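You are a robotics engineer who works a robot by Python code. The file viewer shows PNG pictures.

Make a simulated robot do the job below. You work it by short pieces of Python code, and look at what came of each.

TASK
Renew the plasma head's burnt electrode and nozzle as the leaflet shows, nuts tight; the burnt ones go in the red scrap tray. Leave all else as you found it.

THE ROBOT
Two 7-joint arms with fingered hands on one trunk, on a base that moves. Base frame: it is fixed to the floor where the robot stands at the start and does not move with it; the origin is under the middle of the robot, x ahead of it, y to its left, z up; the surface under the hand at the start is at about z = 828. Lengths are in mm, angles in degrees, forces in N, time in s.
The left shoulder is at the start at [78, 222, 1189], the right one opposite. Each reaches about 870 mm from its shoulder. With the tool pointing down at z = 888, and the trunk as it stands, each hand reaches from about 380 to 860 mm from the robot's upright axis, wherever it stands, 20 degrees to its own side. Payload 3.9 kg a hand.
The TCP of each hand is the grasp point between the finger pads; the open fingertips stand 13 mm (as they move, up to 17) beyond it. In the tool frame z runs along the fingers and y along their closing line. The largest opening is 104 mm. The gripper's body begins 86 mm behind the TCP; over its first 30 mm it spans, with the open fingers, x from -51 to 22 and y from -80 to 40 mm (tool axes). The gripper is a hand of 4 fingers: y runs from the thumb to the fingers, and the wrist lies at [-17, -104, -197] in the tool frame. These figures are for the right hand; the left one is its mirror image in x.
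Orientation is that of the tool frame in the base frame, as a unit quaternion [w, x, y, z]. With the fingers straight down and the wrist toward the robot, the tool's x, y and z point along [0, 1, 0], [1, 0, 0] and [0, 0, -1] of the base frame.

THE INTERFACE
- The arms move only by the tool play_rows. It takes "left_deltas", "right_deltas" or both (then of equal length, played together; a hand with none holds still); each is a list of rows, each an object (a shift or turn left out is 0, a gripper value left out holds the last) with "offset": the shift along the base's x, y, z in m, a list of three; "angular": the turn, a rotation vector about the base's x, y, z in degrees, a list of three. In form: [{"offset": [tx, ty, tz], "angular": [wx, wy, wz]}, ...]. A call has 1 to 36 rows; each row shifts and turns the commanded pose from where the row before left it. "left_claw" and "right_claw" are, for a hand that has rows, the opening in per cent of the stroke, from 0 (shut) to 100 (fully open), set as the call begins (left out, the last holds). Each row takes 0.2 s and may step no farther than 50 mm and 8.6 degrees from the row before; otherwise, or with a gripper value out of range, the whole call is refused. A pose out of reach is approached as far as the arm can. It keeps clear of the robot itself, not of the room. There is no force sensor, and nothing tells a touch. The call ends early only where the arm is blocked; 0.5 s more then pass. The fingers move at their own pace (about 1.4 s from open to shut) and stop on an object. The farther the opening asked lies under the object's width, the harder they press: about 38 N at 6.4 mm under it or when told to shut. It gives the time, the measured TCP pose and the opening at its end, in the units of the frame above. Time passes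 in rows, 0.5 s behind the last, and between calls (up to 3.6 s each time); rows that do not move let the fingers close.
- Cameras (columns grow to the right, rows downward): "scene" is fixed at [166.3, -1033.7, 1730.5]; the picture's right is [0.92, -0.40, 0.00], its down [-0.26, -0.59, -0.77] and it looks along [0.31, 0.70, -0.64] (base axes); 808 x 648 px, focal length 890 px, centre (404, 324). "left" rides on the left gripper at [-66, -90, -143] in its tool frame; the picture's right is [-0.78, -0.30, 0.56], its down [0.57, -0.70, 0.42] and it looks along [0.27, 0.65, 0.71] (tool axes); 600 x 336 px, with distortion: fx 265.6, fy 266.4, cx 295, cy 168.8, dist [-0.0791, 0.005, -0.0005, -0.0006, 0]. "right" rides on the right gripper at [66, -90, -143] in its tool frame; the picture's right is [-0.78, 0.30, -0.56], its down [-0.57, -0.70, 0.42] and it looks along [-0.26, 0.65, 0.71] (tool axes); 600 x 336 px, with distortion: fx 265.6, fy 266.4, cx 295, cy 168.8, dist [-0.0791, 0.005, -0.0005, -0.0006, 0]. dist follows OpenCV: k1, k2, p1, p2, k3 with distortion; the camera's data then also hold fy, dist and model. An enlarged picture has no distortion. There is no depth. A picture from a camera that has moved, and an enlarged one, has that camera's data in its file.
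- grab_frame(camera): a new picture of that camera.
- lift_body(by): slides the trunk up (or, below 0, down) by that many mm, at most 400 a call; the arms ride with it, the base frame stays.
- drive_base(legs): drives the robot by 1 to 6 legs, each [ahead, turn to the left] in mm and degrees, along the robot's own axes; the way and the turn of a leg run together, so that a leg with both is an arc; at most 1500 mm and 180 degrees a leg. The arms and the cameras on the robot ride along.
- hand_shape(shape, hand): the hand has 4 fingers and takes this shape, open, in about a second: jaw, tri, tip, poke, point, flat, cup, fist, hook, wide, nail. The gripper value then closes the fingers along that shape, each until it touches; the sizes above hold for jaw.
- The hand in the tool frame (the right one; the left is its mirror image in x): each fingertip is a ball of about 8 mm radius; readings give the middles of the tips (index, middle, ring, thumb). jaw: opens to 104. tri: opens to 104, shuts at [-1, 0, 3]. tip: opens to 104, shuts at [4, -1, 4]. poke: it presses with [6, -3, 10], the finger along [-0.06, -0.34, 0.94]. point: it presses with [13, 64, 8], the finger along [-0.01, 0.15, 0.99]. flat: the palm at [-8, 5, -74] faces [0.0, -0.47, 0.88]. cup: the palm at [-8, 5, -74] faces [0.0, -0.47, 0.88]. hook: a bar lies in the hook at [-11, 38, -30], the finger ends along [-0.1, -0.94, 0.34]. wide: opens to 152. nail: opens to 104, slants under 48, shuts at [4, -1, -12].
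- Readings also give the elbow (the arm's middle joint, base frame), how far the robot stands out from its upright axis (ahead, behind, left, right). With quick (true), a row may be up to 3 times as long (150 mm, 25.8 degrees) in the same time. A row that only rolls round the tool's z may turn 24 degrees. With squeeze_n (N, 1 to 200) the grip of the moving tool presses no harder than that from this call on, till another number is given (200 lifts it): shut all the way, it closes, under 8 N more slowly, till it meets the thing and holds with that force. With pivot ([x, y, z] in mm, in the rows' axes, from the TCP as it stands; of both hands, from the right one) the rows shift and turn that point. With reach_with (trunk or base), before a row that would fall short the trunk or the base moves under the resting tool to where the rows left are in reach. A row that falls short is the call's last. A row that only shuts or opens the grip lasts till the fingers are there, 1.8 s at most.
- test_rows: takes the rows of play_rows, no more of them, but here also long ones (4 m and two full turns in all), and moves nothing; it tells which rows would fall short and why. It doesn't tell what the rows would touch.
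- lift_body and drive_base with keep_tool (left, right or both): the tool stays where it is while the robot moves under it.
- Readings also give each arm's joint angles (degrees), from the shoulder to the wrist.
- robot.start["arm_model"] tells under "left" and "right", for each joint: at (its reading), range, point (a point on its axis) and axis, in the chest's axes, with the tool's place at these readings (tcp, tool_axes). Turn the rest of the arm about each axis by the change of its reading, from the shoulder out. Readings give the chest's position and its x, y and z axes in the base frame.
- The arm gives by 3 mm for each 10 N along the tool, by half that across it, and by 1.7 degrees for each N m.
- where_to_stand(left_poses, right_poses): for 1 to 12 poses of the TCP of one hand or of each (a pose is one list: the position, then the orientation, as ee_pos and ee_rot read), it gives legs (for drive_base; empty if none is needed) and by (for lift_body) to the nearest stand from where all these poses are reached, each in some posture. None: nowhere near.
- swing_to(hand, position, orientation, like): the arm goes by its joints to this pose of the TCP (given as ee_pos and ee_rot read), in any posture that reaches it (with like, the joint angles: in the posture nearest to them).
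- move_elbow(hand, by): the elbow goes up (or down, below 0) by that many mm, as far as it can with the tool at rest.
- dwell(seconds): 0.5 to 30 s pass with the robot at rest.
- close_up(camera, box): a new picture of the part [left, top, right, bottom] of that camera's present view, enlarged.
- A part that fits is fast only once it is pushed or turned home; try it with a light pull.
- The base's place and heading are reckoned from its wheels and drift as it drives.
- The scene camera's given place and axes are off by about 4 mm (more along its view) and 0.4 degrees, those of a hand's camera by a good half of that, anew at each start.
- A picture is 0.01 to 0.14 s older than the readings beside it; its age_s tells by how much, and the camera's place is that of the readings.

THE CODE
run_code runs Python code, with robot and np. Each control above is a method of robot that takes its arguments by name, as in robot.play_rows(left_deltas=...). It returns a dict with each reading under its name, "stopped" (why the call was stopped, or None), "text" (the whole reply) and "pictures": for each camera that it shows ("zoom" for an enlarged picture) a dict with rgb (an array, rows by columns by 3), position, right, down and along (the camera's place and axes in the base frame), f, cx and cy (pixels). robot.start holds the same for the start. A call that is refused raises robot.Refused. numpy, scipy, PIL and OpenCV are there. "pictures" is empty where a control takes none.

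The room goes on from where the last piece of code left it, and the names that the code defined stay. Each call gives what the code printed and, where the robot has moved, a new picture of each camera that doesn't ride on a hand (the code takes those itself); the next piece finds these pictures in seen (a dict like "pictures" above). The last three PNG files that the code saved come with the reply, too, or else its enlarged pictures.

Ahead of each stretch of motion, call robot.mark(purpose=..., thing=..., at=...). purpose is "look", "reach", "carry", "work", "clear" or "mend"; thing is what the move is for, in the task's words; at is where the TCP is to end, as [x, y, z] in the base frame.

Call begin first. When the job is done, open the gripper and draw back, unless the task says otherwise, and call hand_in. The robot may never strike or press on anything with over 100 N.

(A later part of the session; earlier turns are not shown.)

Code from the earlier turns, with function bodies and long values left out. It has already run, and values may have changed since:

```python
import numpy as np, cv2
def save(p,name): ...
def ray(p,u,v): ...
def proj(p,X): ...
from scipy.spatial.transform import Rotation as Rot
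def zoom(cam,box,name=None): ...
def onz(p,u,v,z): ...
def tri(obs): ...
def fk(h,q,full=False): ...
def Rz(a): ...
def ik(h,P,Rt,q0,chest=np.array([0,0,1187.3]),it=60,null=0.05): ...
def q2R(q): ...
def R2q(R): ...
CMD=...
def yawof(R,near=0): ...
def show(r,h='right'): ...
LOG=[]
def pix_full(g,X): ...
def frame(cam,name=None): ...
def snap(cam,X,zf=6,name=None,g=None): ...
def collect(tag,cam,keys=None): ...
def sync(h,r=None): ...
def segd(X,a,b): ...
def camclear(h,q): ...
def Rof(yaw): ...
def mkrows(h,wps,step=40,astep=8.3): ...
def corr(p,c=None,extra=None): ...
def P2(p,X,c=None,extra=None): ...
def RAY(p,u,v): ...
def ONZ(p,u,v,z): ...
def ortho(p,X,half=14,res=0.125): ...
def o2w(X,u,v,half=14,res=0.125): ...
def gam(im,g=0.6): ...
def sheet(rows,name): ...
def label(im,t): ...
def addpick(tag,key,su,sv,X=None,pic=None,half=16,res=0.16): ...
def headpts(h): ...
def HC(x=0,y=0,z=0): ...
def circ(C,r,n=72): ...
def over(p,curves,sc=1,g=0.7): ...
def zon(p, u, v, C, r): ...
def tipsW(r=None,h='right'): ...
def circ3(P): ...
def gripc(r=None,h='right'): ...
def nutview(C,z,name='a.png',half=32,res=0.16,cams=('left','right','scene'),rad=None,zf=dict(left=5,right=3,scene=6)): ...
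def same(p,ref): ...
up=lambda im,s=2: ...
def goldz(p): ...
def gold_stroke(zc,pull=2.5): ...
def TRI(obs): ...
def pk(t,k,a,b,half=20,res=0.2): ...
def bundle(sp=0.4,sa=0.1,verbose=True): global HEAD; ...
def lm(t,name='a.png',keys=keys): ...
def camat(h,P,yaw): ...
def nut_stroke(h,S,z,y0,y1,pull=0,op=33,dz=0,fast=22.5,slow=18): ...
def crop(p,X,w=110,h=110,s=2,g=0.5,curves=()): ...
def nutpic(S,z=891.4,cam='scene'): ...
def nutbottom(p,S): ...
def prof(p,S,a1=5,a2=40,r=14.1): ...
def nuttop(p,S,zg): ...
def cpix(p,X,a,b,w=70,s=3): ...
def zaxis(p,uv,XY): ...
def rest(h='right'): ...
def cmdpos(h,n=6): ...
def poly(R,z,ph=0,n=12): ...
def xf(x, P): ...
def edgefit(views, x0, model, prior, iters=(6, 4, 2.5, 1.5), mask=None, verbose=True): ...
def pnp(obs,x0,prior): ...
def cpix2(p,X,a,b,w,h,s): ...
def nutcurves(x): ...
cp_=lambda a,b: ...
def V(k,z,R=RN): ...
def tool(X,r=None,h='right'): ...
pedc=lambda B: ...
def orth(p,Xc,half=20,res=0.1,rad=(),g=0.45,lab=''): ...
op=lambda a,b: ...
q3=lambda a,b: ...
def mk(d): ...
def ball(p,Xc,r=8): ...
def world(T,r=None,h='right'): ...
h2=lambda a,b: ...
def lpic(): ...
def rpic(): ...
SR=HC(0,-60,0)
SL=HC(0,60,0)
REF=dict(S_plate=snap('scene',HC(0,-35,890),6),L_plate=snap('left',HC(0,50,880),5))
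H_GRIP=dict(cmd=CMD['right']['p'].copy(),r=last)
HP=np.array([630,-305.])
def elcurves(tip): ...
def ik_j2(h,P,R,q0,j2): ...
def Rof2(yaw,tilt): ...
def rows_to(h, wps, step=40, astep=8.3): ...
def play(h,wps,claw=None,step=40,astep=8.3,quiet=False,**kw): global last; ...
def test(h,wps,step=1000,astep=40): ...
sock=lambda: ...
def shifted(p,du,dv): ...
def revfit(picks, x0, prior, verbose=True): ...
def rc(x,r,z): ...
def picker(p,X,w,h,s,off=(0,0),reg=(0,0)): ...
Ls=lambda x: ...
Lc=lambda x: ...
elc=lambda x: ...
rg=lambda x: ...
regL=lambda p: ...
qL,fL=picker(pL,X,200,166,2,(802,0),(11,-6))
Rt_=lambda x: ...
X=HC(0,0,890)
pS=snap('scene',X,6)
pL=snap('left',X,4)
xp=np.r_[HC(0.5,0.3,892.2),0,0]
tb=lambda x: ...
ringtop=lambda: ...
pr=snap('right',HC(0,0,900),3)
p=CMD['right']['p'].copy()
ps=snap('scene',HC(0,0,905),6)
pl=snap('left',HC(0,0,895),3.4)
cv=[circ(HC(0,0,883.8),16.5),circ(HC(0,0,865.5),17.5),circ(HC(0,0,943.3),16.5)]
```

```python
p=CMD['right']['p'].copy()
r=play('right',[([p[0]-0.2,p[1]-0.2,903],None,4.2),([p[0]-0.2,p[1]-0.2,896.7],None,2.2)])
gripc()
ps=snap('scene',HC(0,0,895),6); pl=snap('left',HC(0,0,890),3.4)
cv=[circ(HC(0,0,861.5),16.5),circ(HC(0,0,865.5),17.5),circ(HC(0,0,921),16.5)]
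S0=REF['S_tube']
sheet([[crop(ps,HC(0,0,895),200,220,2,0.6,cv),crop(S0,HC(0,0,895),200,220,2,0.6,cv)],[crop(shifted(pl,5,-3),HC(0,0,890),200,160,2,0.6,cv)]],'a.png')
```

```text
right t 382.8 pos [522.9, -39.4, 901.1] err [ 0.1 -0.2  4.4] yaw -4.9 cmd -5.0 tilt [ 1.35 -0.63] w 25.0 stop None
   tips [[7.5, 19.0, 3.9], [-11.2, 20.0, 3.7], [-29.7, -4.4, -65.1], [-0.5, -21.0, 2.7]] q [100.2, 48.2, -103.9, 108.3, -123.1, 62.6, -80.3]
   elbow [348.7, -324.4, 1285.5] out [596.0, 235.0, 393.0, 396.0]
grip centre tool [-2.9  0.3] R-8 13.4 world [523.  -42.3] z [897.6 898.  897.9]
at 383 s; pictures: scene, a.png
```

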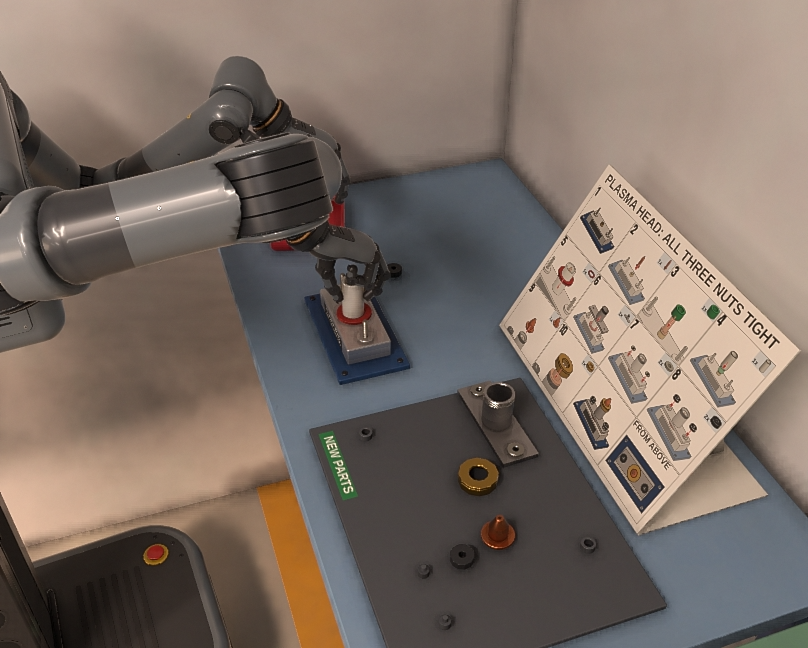

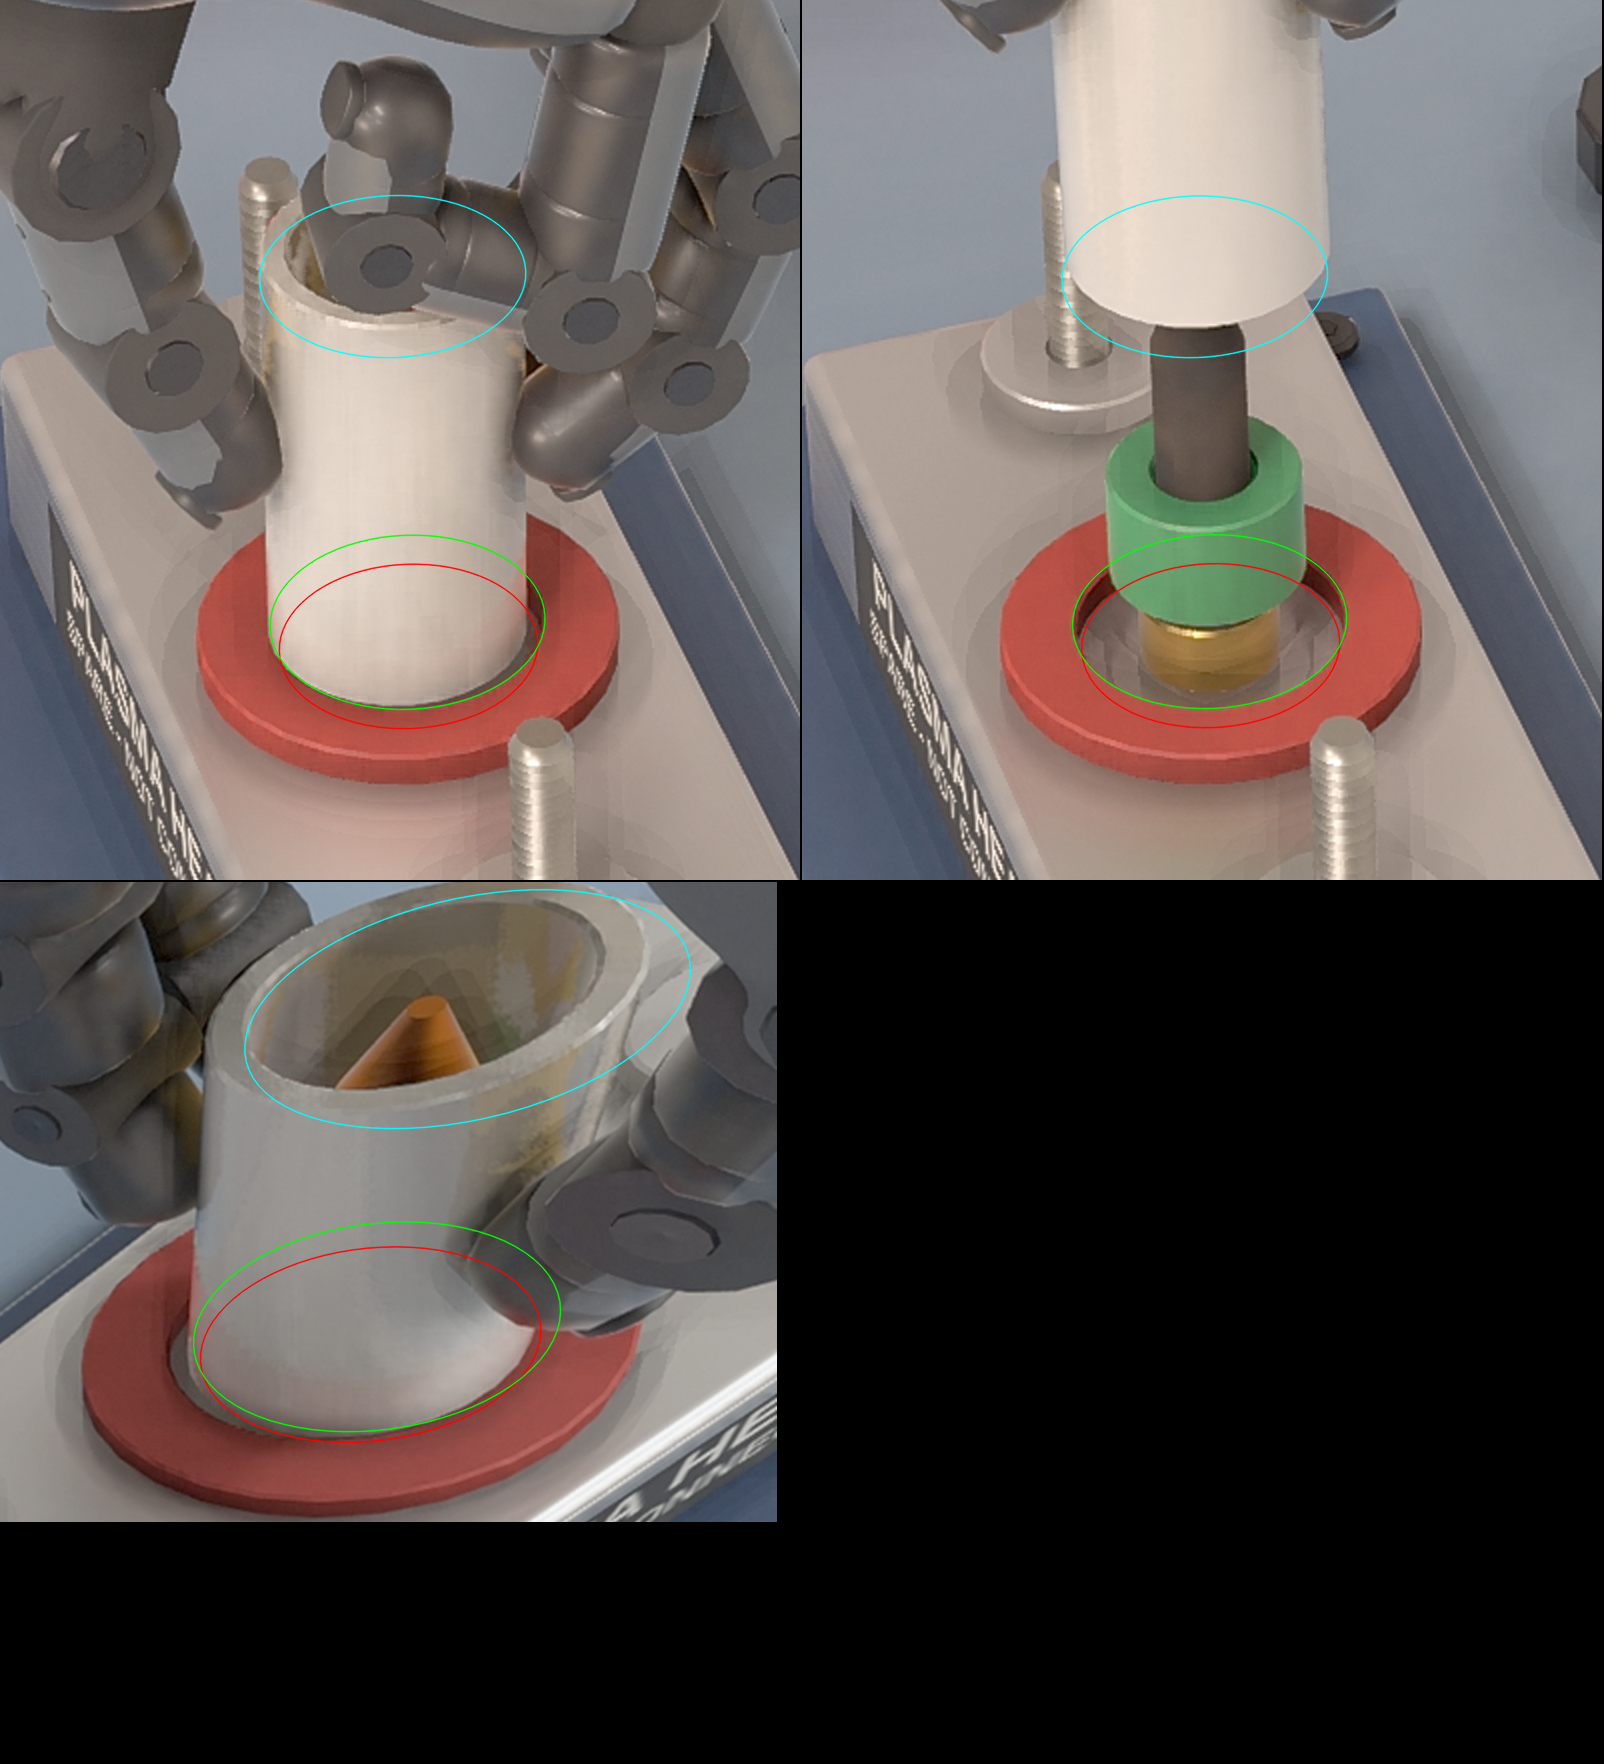

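```python
p=CMD['right']['p'].copy()
r=play('right',[([p[0]+0.2,p[1],901.5],None,5),([p[0]+1.0,p[1]+0.1,902.0],None)])
gripc()
ps=snap('scene',HC(0,0,895),6); pl=snap('left',HC(0,0,890),3.0); pr=snap('right',HC(0,0,880),3)
cv=[circ(HC(0,0,866.3),16.5),circ(HC(0,0,865.5),17.5),circ(HC(0,0,925.8),16.5)]
sheet([[crop(ps,HC(0,0,895),200,220,2,0.6,cv),crop(shifted(pl,-3,-3),HC(0,0,890),200,160,2,0.6,cv)]],'a.png'); save(pr,'b.png')
```

```text
right t 383.4 pos [523.0, -38.9, 903.0] err [-0.8  0.2  1. ] yaw -4.9 cmd -5.0 tilt [ 1.35 -0.63] w 24.0 stop None
   tips [[7.5, 19.0, 3.9], [-10.4, 18.8, 2.8], [-29.7, -4.4, -65.1], [1.3, -21.4, 3.7]] q [100.4, 48.4, -103.8, 108.3, -122.7, 62.6, -80.6]
   elbow [350.6, -323.0, 1285.5] out [597.0, 235.0, 393.0, 396.0]
grip centre tool [-1.2 -0.3] R-8 13.2 world [522.6 -40.1] z [899.5 900.8 898.8]
at 383 s; pictures: scene, a.png, b.png
```

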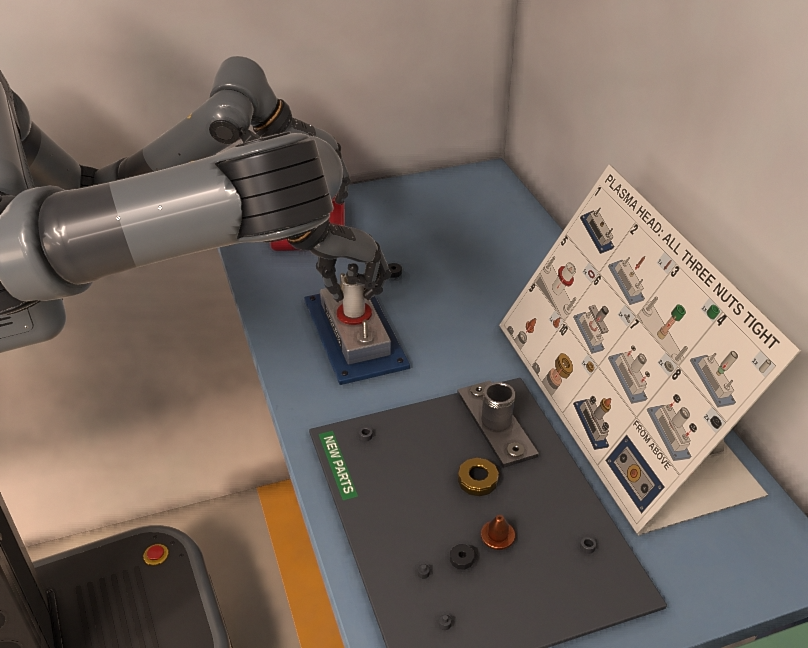

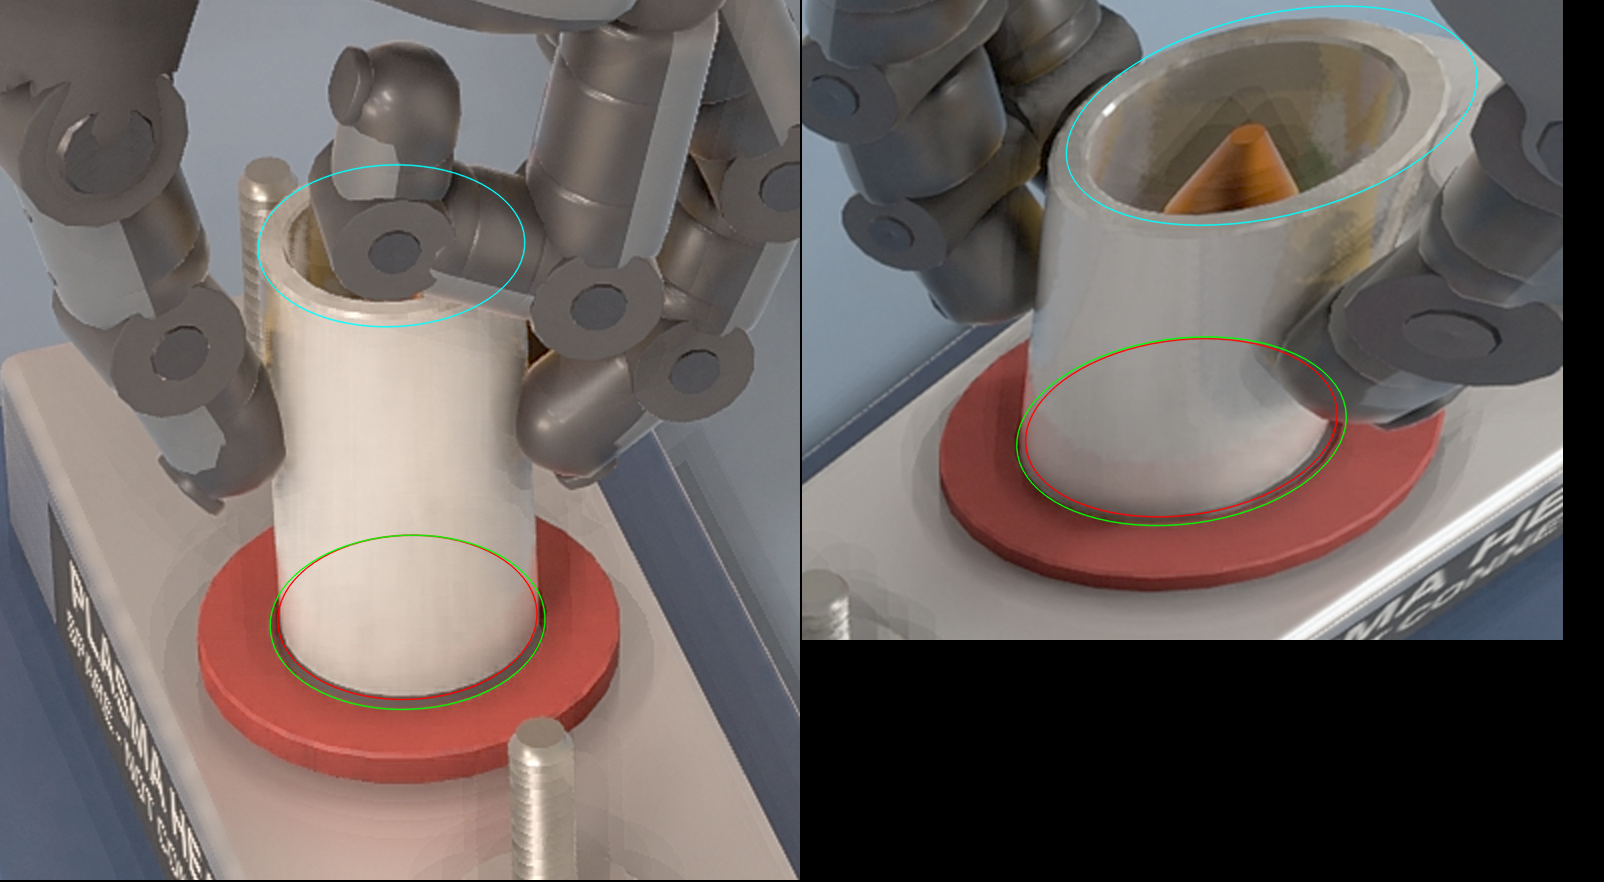

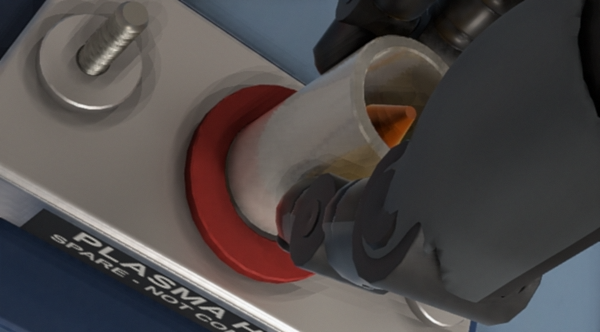

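```python
p=CMD['right']['p'].copy()
r=play('right',[([p[0]+0.1,p[1],896.6],None,1.9)])
gripc()
ps=snap('scene',HC(0,0,895),6); pl=snap('left',HC(0,0,890),3.0)
cv=[circ(HC(0,0,861.5),16.5),circ(HC(0,0,865.5),17.5),circ(HC(0,0,921.5),16.5)]
sheet([[crop(ps,HC(0,0,895),200,220,2,0.6,cv),crop(shifted(pl,-3,-3),HC(0,0,890),200,160,2,0.6,cv)]],'a.png')
```

```text
right t 384.5 pos [525.0, -38.7, 897.7] err [1.1 0.4 1.1] yaw -4.9 cmd -5.0 tilt [ 1.35 -0.63] w 24.7 stop None
   tips [[7.5, 19.0, 3.9], [-11.3, 20.5, 3.4], [-29.7, -4.4, -65.1], [0.1, -22.2, 3.5]] q [99.9, 48.1, -104.0, 108.1, -123.4, 62.5, -80.1]
   elbow [353.8, -322.2, 1283.0] out [597.0, 235.0, 393.0, 395.0]
grip centre tool [-3.5 -0.3] R-8 14.2 world [524.5 -42.2] z [894.2 894.9 893.7]
at 384 s; pictures: scene, a.png
```

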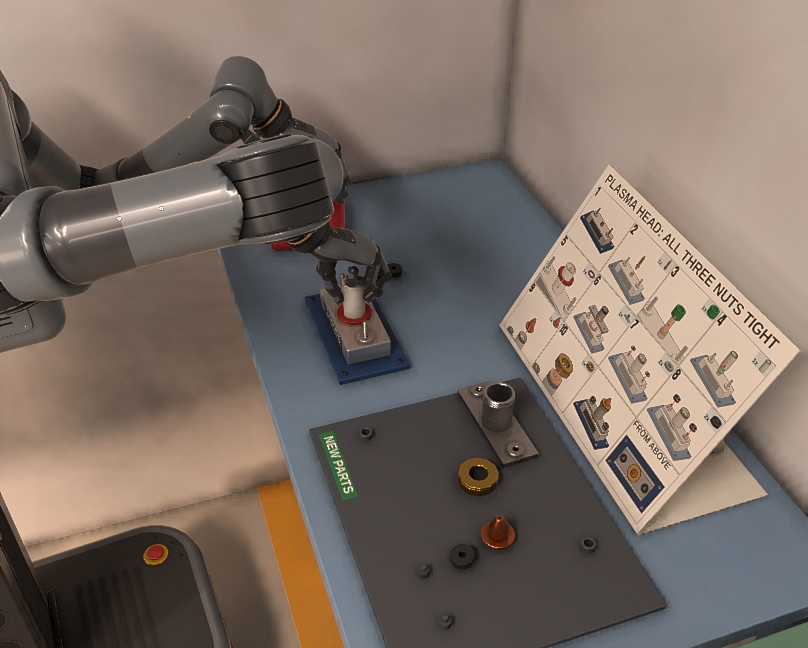

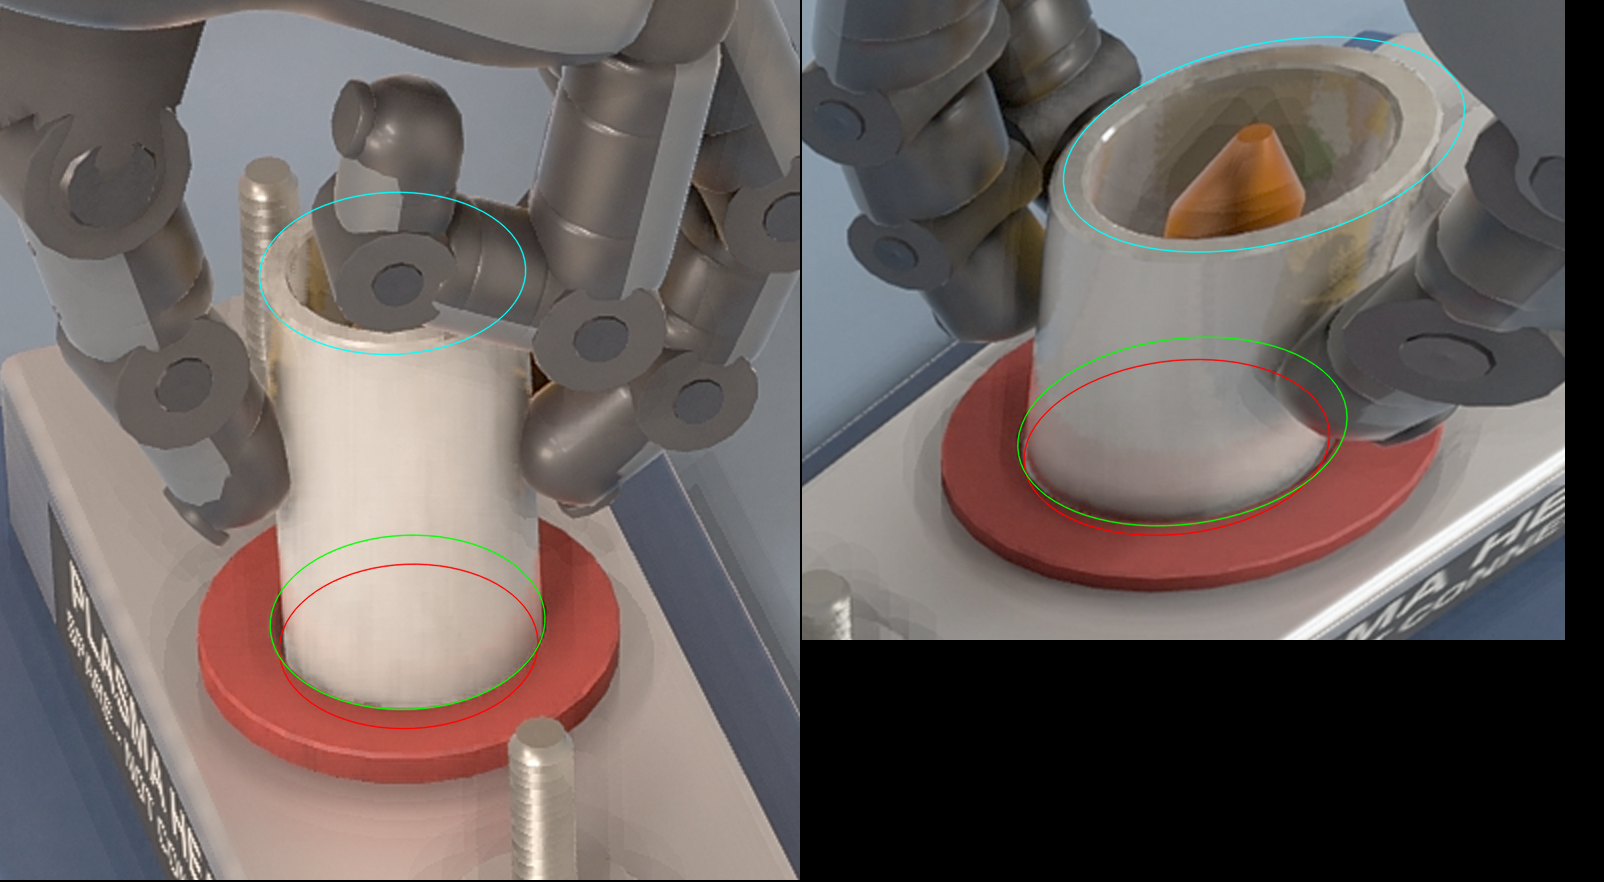

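```python
ph=snap('scene',[630,-305,850],6,'a.png')
print(H_GRIP if 'H_GRIP' in dir() else None)
for l in LOG:
    if 'right_ee_pos' in l and abs(l['right_ee_pos'][0]-630)<8 and abs(l['right_ee_pos'][1]+305)<8: print(l['t'],l['right_ee_pos'],l['right_ee_rot'],l['right_grip_width'],l['right_fingertips'])
S=REF['S_plate']; save(S,'b.png'); save(REF['S_up'],'c.png')
```

```text
{'cmd': array([523.77376782, -40.38482783, 916.        ]), 'r': {'stopped': None, 'text': "t: 278.8\nleft_ee_pos: [537.7, 148.4, 966.1]\nleft_ee_rot: [-0.001, 0.808, 0.589, 0.001]\nleft_grip_width: 41.3\nleft_shape: tri\nleft_fingertips: [[-9.3, 28.1, 3.7], [11.0, 27.8, 4.0], [30.7, -7.1, -53.5], [0.2, -29.0, 1.5]]\nleft_joint angles: [20.8, 31.2, -20.5, 126.6, 28.1, -93.4, 25.4]\nleft_elbow: [201.4, 355.2, 959.5]\nright_ee_pos: [523.2, -40.7, 915.2]\nright_ee_rot: [-0.001, 0.738, 0.675, -0.001]\nright_grip_width: 28.0\nright_shape: tri\nright_fingertips: [[8.7, 23.7, 4.5], [-10.6, 22.6, 2.8], [-29.6, -7.4, -61.6], [0.3, -26.1, 3.2]]\nright_joint angles: [102.3, 49.9, -104.2, 108.2, -118.8, 61.3, -83.0]\nright_elbow: [344.2, -327.3, 1295.4]\nright joints allow a turn about the tool's z of: [290.0, -40.0]\ntrunk travel left (down, up): [-639.0, 301.0]\nrobot x, y, heading: [1.0, -2.0, -0.1]\nstands out: [606.0, 235.0, 430.0, 401.0]\nchest position: [1.2, 0.2, 1186.4]\nchest axes: [[1.0, 0.0, 0.0], [0.0, 1.0, -0.0001], [0.0, 0.0001, 1.0]]", 't': 278.8, 'left_ee_pos': [537.7, 148.4, 966.1], 'left_ee_rot': [-0.001, 0.808, 0.589, 0.001], 'left_grip_width': 41.3, 'left_shape': 'tri', 'left_fingertips': [[-9.3, 28.1, 3.7], [11.0, 27.8, 4.0], [30.7, -7.1, -53.5], [0.2, -29.0, 1.5]], 'left_joint angles': [20.8, 31.2, -20.5, 126.6, 28.1, -93.4, 25.4], 'left_elbow': [201.4, 355.2, 959.5], 'right_ee_pos': [523.2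, -40.7, 915.2], 'right_ee_rot': [-0.001, 0.738, 0.675, -0.001], 'right_grip_width': 28.0, 'right_shape': 'tri', 'right_fingertips': [[8.7, 23.7, 4.5], [-10.6, 22.6, 2.8], [-29.6, -7.4, -61.6], [0.3, -26.1, 3.2]], 'right_joint angles': [102.3, 49.9, -104.2, 108.2, -118.8, 61.3, -83.0], 'right_elbow': [344.2, -327.3, 1295.4], "right joints allow a turn about the tool's z of": [290.0, -40.0], 'trunk travel left (down, up)': [-639.0, 301.0], 'robot x, y, heading': [1.0, -2.0, -0.1], 'stands out': [606.0, 235.0, 430.0, 401.0], 'chest position': [1.2, 0.2, 1186.4], 'chest axes': [[1.0, 0.0, 0.0], [0.0, 1.0, -0.0001], [0.0, 0.0001, 1.0]], 'pictures': {}}}
287.7 [629.8, -305.3, 877.6] [0.001, 0.737, 0.676, 0.001] 27.8 [[8.7, 23.7, 4.5], [-10.6, 22.6, 2.8], [-29.2, -4.5, -63.5], [0.3, -26.1, 3.2]]
290.2 [629.6, -303.7, 915.9] [0.001, 0.737, 0.676, 0.0] 57.7 [[9.6, 37.2, 4.1], [-11.1, 37.7, 4.6], [-29.5, -7.5, -54.0], [0.3, -38.1, 2.7]]
at 384 s; pictures: a.png, b.png, c.png
```

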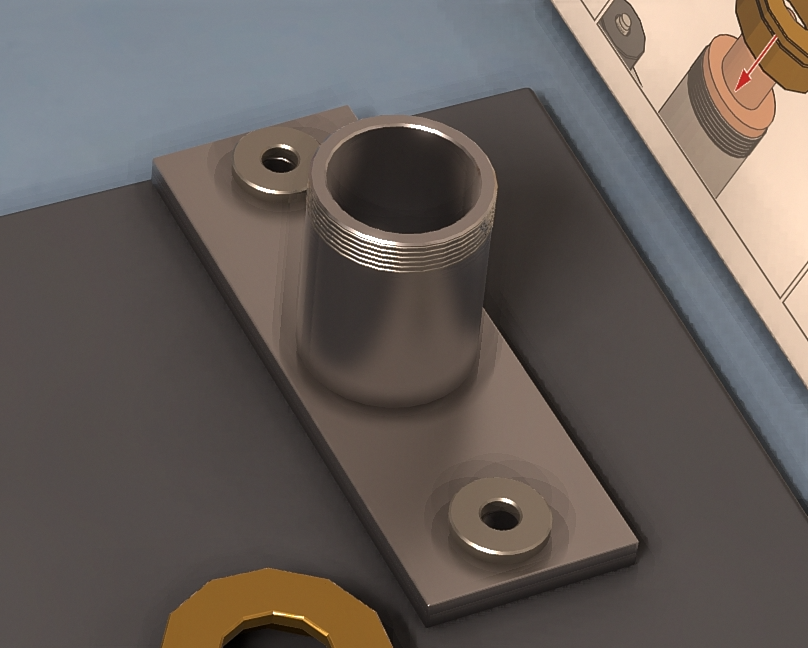

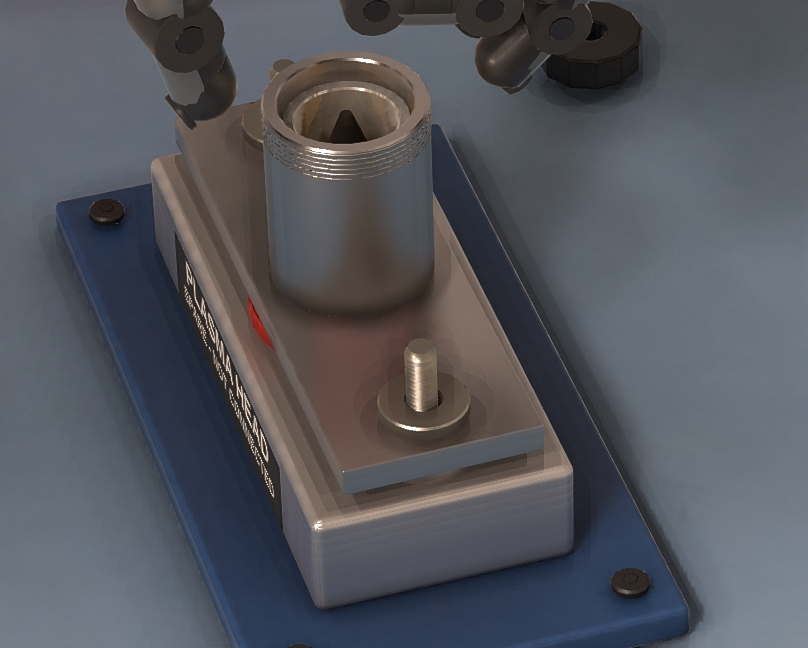

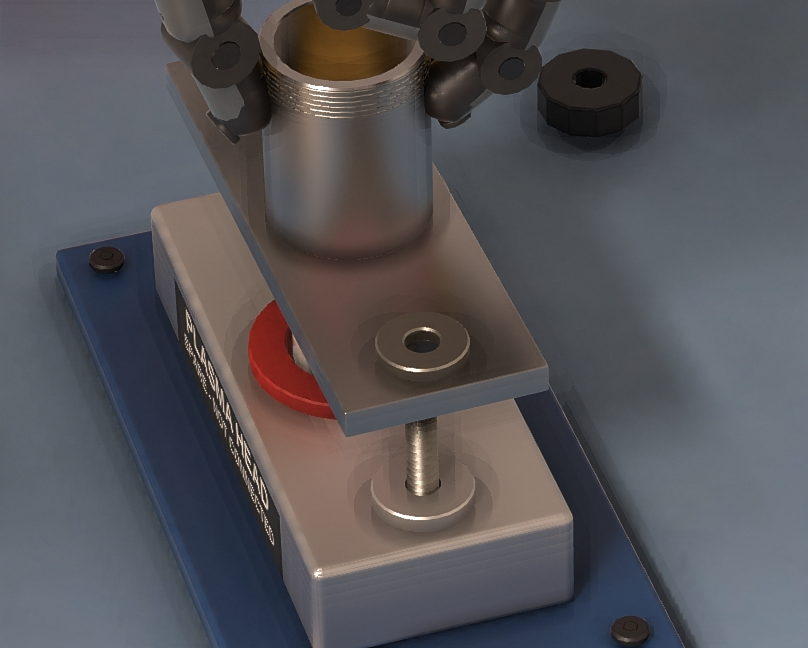

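```python
def hous(x,y,z,yaw,tx=0,ty=0):
    # z = plate bottom
    R=Rot.from_rotvec(np.radians([tx,ty,0])).as_matrix()@Rz(yaw); O=np.array([x,y,z]); T=lambda c:O+np.array(c)@R.T
    a,b=HP
    rect=lambda zz:T([[a,b,zz],[-a,b,zz],[-a,-b,zz],[a,-b,zz],[a,b,zz]])
    return [rect(HT),T(circ([0,0,60],21)),T(circ([0,0,60],17)),T(circ([0,60,HT+3],11.5)),T(circ([0,-60,HT+3],11.5)),T(circ([0,60,HT+3],4.7)),T(circ([0,-60,HT+3],4.7)),rect(0)]
HP=(25,76);HT=6.3
for uv in [(153,161),(348,106),(637,543),(429,606)]: print(ONZ(ph,*uv,834.3) if True else 0)
print('washers',ONZ(ph,280,157,837.4),ONZ(ph,500,514,837.4),'barrel',ONZ(ph,404,177,888))
S=REF['S_plate']
for uv in [(543,426),(344,474)]: print(ONZ(S,*uv,874.3))
print(ONZ(S,423,399,877.5),ONZ(S,347,103,928))
```

```text
[ 608.08792976 -229.09330689  834.3       ]
[ 659.8528823  -231.01233453  834.3       ]
[ 652.77681503 -380.69428361  834.3       ]
[ 601.59039665 -378.24327973  834.3       ]
washers [ 634.97752897 -242.82163977  837.4       ] [ 627.47266919 -363.2898704   837.4       ] barrel [ 630.98240422 -304.49112724  888.        ]
[ 543.60834236 -118.10561324  874.3       ]
[ 492.3795738  -115.17350612  874.3       ]
[ 519.09961112 -100.35219939  877.5       ] [523.06155982 -43.4800102  928.        ]
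at 384 s; pictures: none, as the robot has not moved
```

```python
robot.mark(purpose='clear',thing='white tube',at=[524,-39,950])
p=CMD['right']['p'].copy()
r=play('right',[(None,None),(None,None),([p[0],p[1],915],None,19),([p[0],p[1]-2,948],None,33,None,(0,0))],claw=56,squeeze_n=200)
ps=snap('scene',HC(0,0,895),6); pl=snap('left',HC(0,0,895),3.0)
REF['S_tube2']=ps; REF['L_tube2']=pl
cv=[circ(HC(0,0,865.5),17.5),circ(HC(0,0,921.5),16.5),circ([*SR[:2],894.7],2.8),circ([*SL[:2],894.7],2.8)]
sheet([[crop(ps,HC(0,0,895),200,220,2,0.6,cv),crop(shifted(pl,-3,-3),HC(0,0,895),290,165,2,0.6,cv)]],'a.png')
```

```text
right t 387.1 pos [522.2, -41.2, 947.5] err [-1.7 -0.1 -0.5] yaw -4.9 cmd -5.0 tilt [-0.15  0.17] w 57.6 stop None
   tips [[9.6, 37.0, 3.5], [-10.4, 36.5, 3.0], [-30.7, -7.1, -54.8], [0.2, -37.5, 3.3]] q [103.9, 53.4, -101.3, 109.9, -115.4, 63.3, -86.7]
   elbow [333.7, -338.7, 1307.8] out [597.0, 235.0, 393.0, 413.0]
at 387 s; pictures: scene
```

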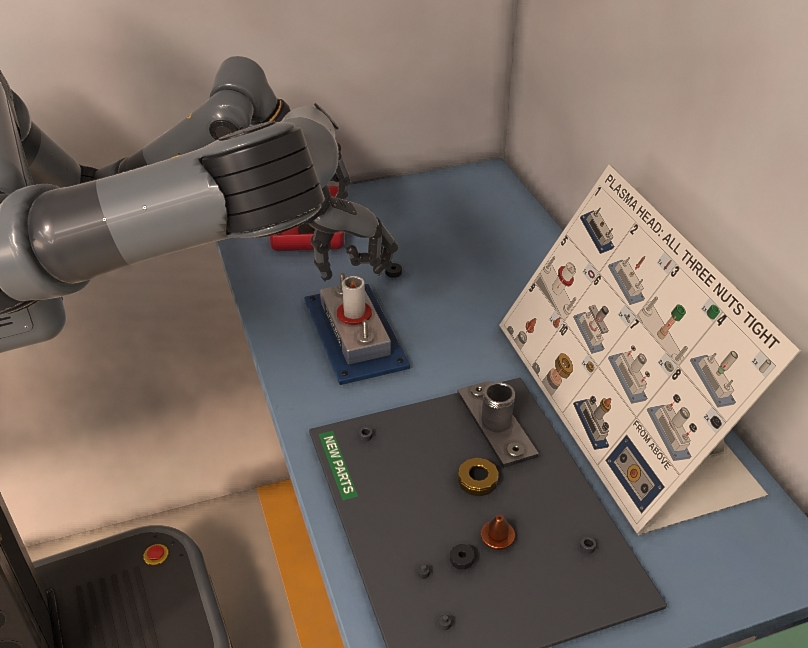

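View /workdir/runs/start0/a.png

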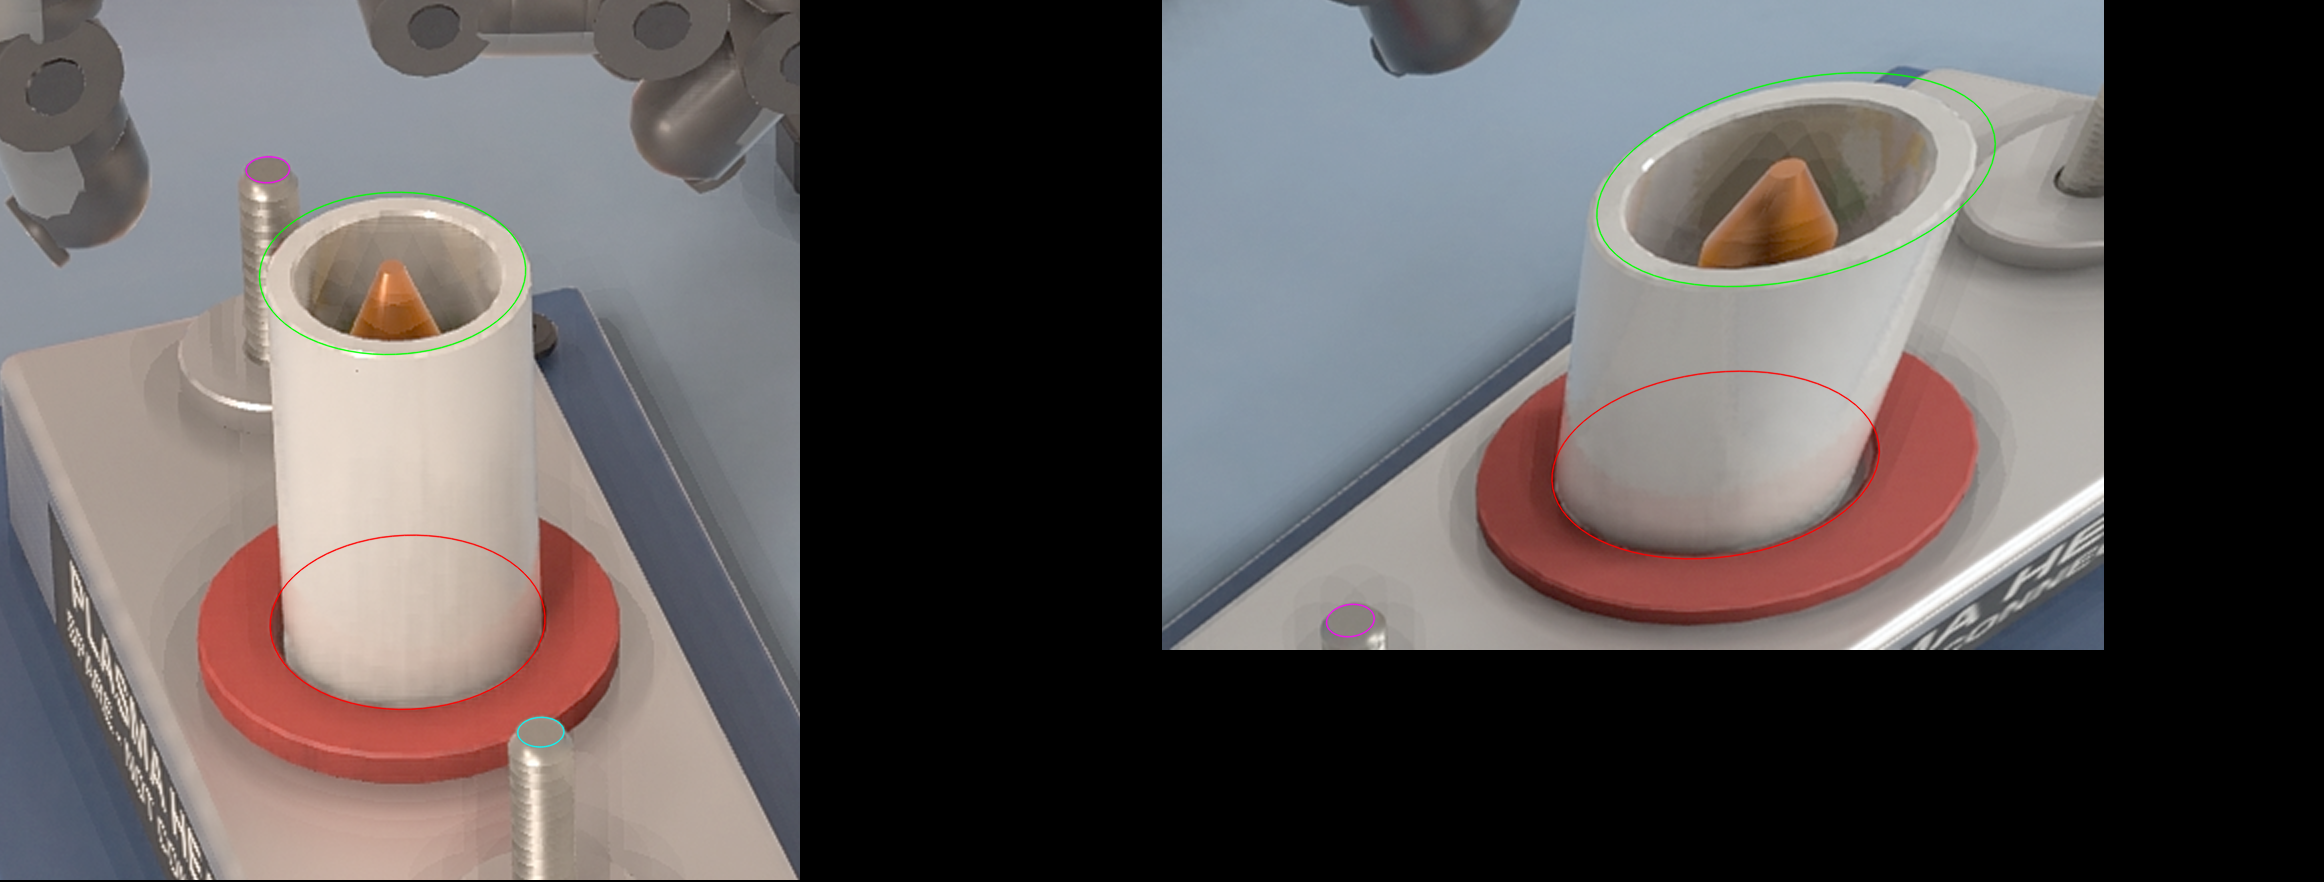

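```python
robot.mark(purpose='reach',thing='housing',at=[630.5,-304.8,877.5])
r=play('right',[([545,-95,948],None,35),([615,-268,928],None,45),([630.5,-304.8,912],None,25),([630.5,-304.8,890],None,22),([630.5,-304.8,877.8],None,12)],claw=56)
gripc()
ps=snap('scene',[630,-305,850],6,'a.png'); pr=snap('right',[630,-305,845],2,'b.png')
```

```text
right t 389.9 pos [629.6, -305.6, 877.4] err [-0.9 -0.8 -0.4] yaw -5.0 cmd -5.0 tilt [-0.32  0.18] w 58.0 stop None
   tips [[9.6, 37.0, 3.5], [-10.4, 36.5, 3.0], [-30.7, -7.1, -54.8], [0.2, -37.5, 3.3]] q [89.0, 75.1, -111.2, 86.9, -103.5, 30.5, -130.5]
   elbow [268.1, -438.3, 1262.0] out [700.0, 235.0, 393.0, 517.0]
grip centre tool [0.5 0.3] R-8 29.8 world [ 629.9 -305.1] z [873.7 874.2 874.3]
at 390 s; pictures: scene, a.png, b.png
```

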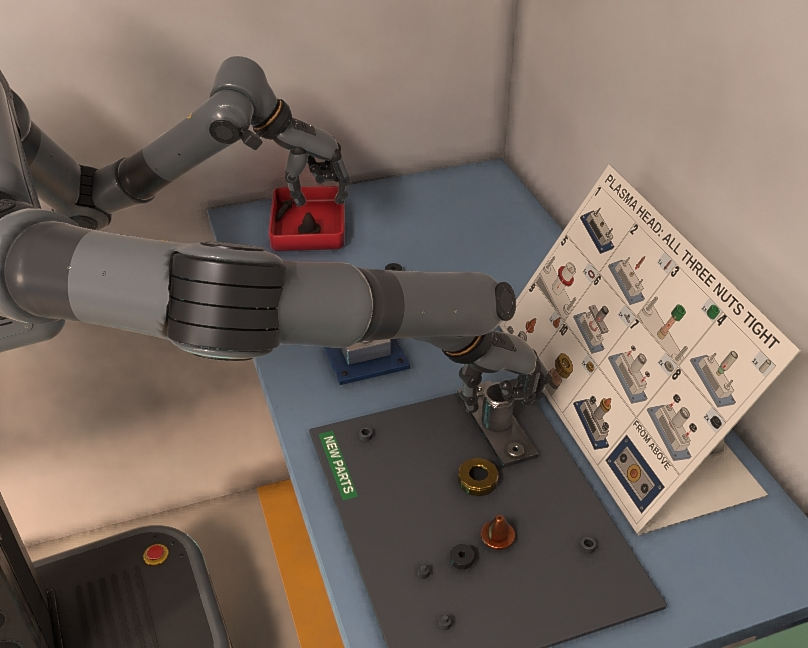

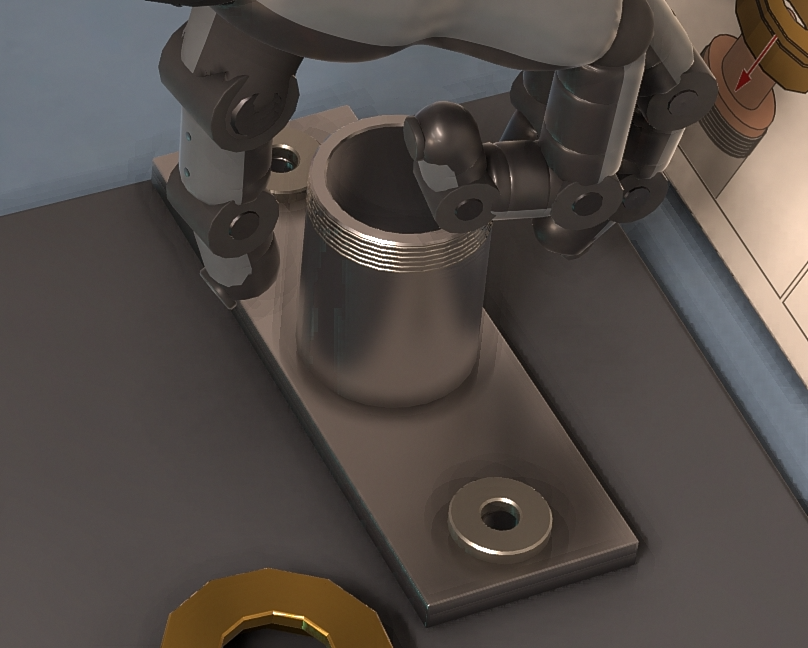

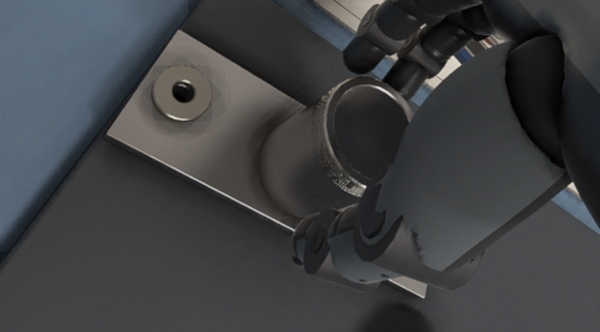

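```python
r=play('right',[(None,None)]*3,claw=0)
gripc()
robot.mark(purpose='carry',thing='housing',at=[524,-40.5,916])
r=play('right',[([630.5,-304.8,881],None,3.3),([630.5,-304.8,888],None,7),([630.5,-304.8,900],None,12)])
gripc()
ps=snap('scene',[630,-305,860],6,'a.png'); pr=snap('right',[632,-270,860],3,'b.png')
```

```text
right t 391.8 pos [629.1, -305.1, 877.6] err [-1.4 -0.3 -0.2] yaw -5.0 cmd -5.0 tilt [-0.24  0.09] w 29.0 stop None
   tips [[9.2, 22.6, 4.7], [-11.5, 24.4, 2.7], [-29.8, -7.3, -59.1], [-1.5, -26.1, 2.8]] q [89.1, 75.2, -111.2, 87.1, -103.8, 30.6, -130.2]
   elbow [265.0, -442.0, 1259.1] out [691.0, 235.0, 393.0, 517.0]
grip centre tool [-3.2 -0.2] R-8 18.0 world [ 628.6 -308.3] z [872.8 874.8 874.9]
right t 392.8 pos [631.0, -304.6, 901.6] err [0.5 0.2 1.6] yaw -5.0 cmd -5.0 tilt [-0.24  0.09] w 28.2 stop None
   tips [[9.2, 22.6, 4.7], [-10.9, 24.5, 4.8], [-30.5, -5.0, -62.7], [-0.9, -25.6, 3.0]] q [90.8, 76.9, -110.2, 88.1, -101.2, 32.8, -133.0]
   elbow [261.9, -447.0, 1271.5] out [693.0, 235.0, 393.0, 520.0]
grip centre tool [-3.1  0. ] R-8 17.7 world [ 630.7 -307.7] z [896.8 896.7 898.7]
at 393 s; pictures: scene, a.png, b.png
```

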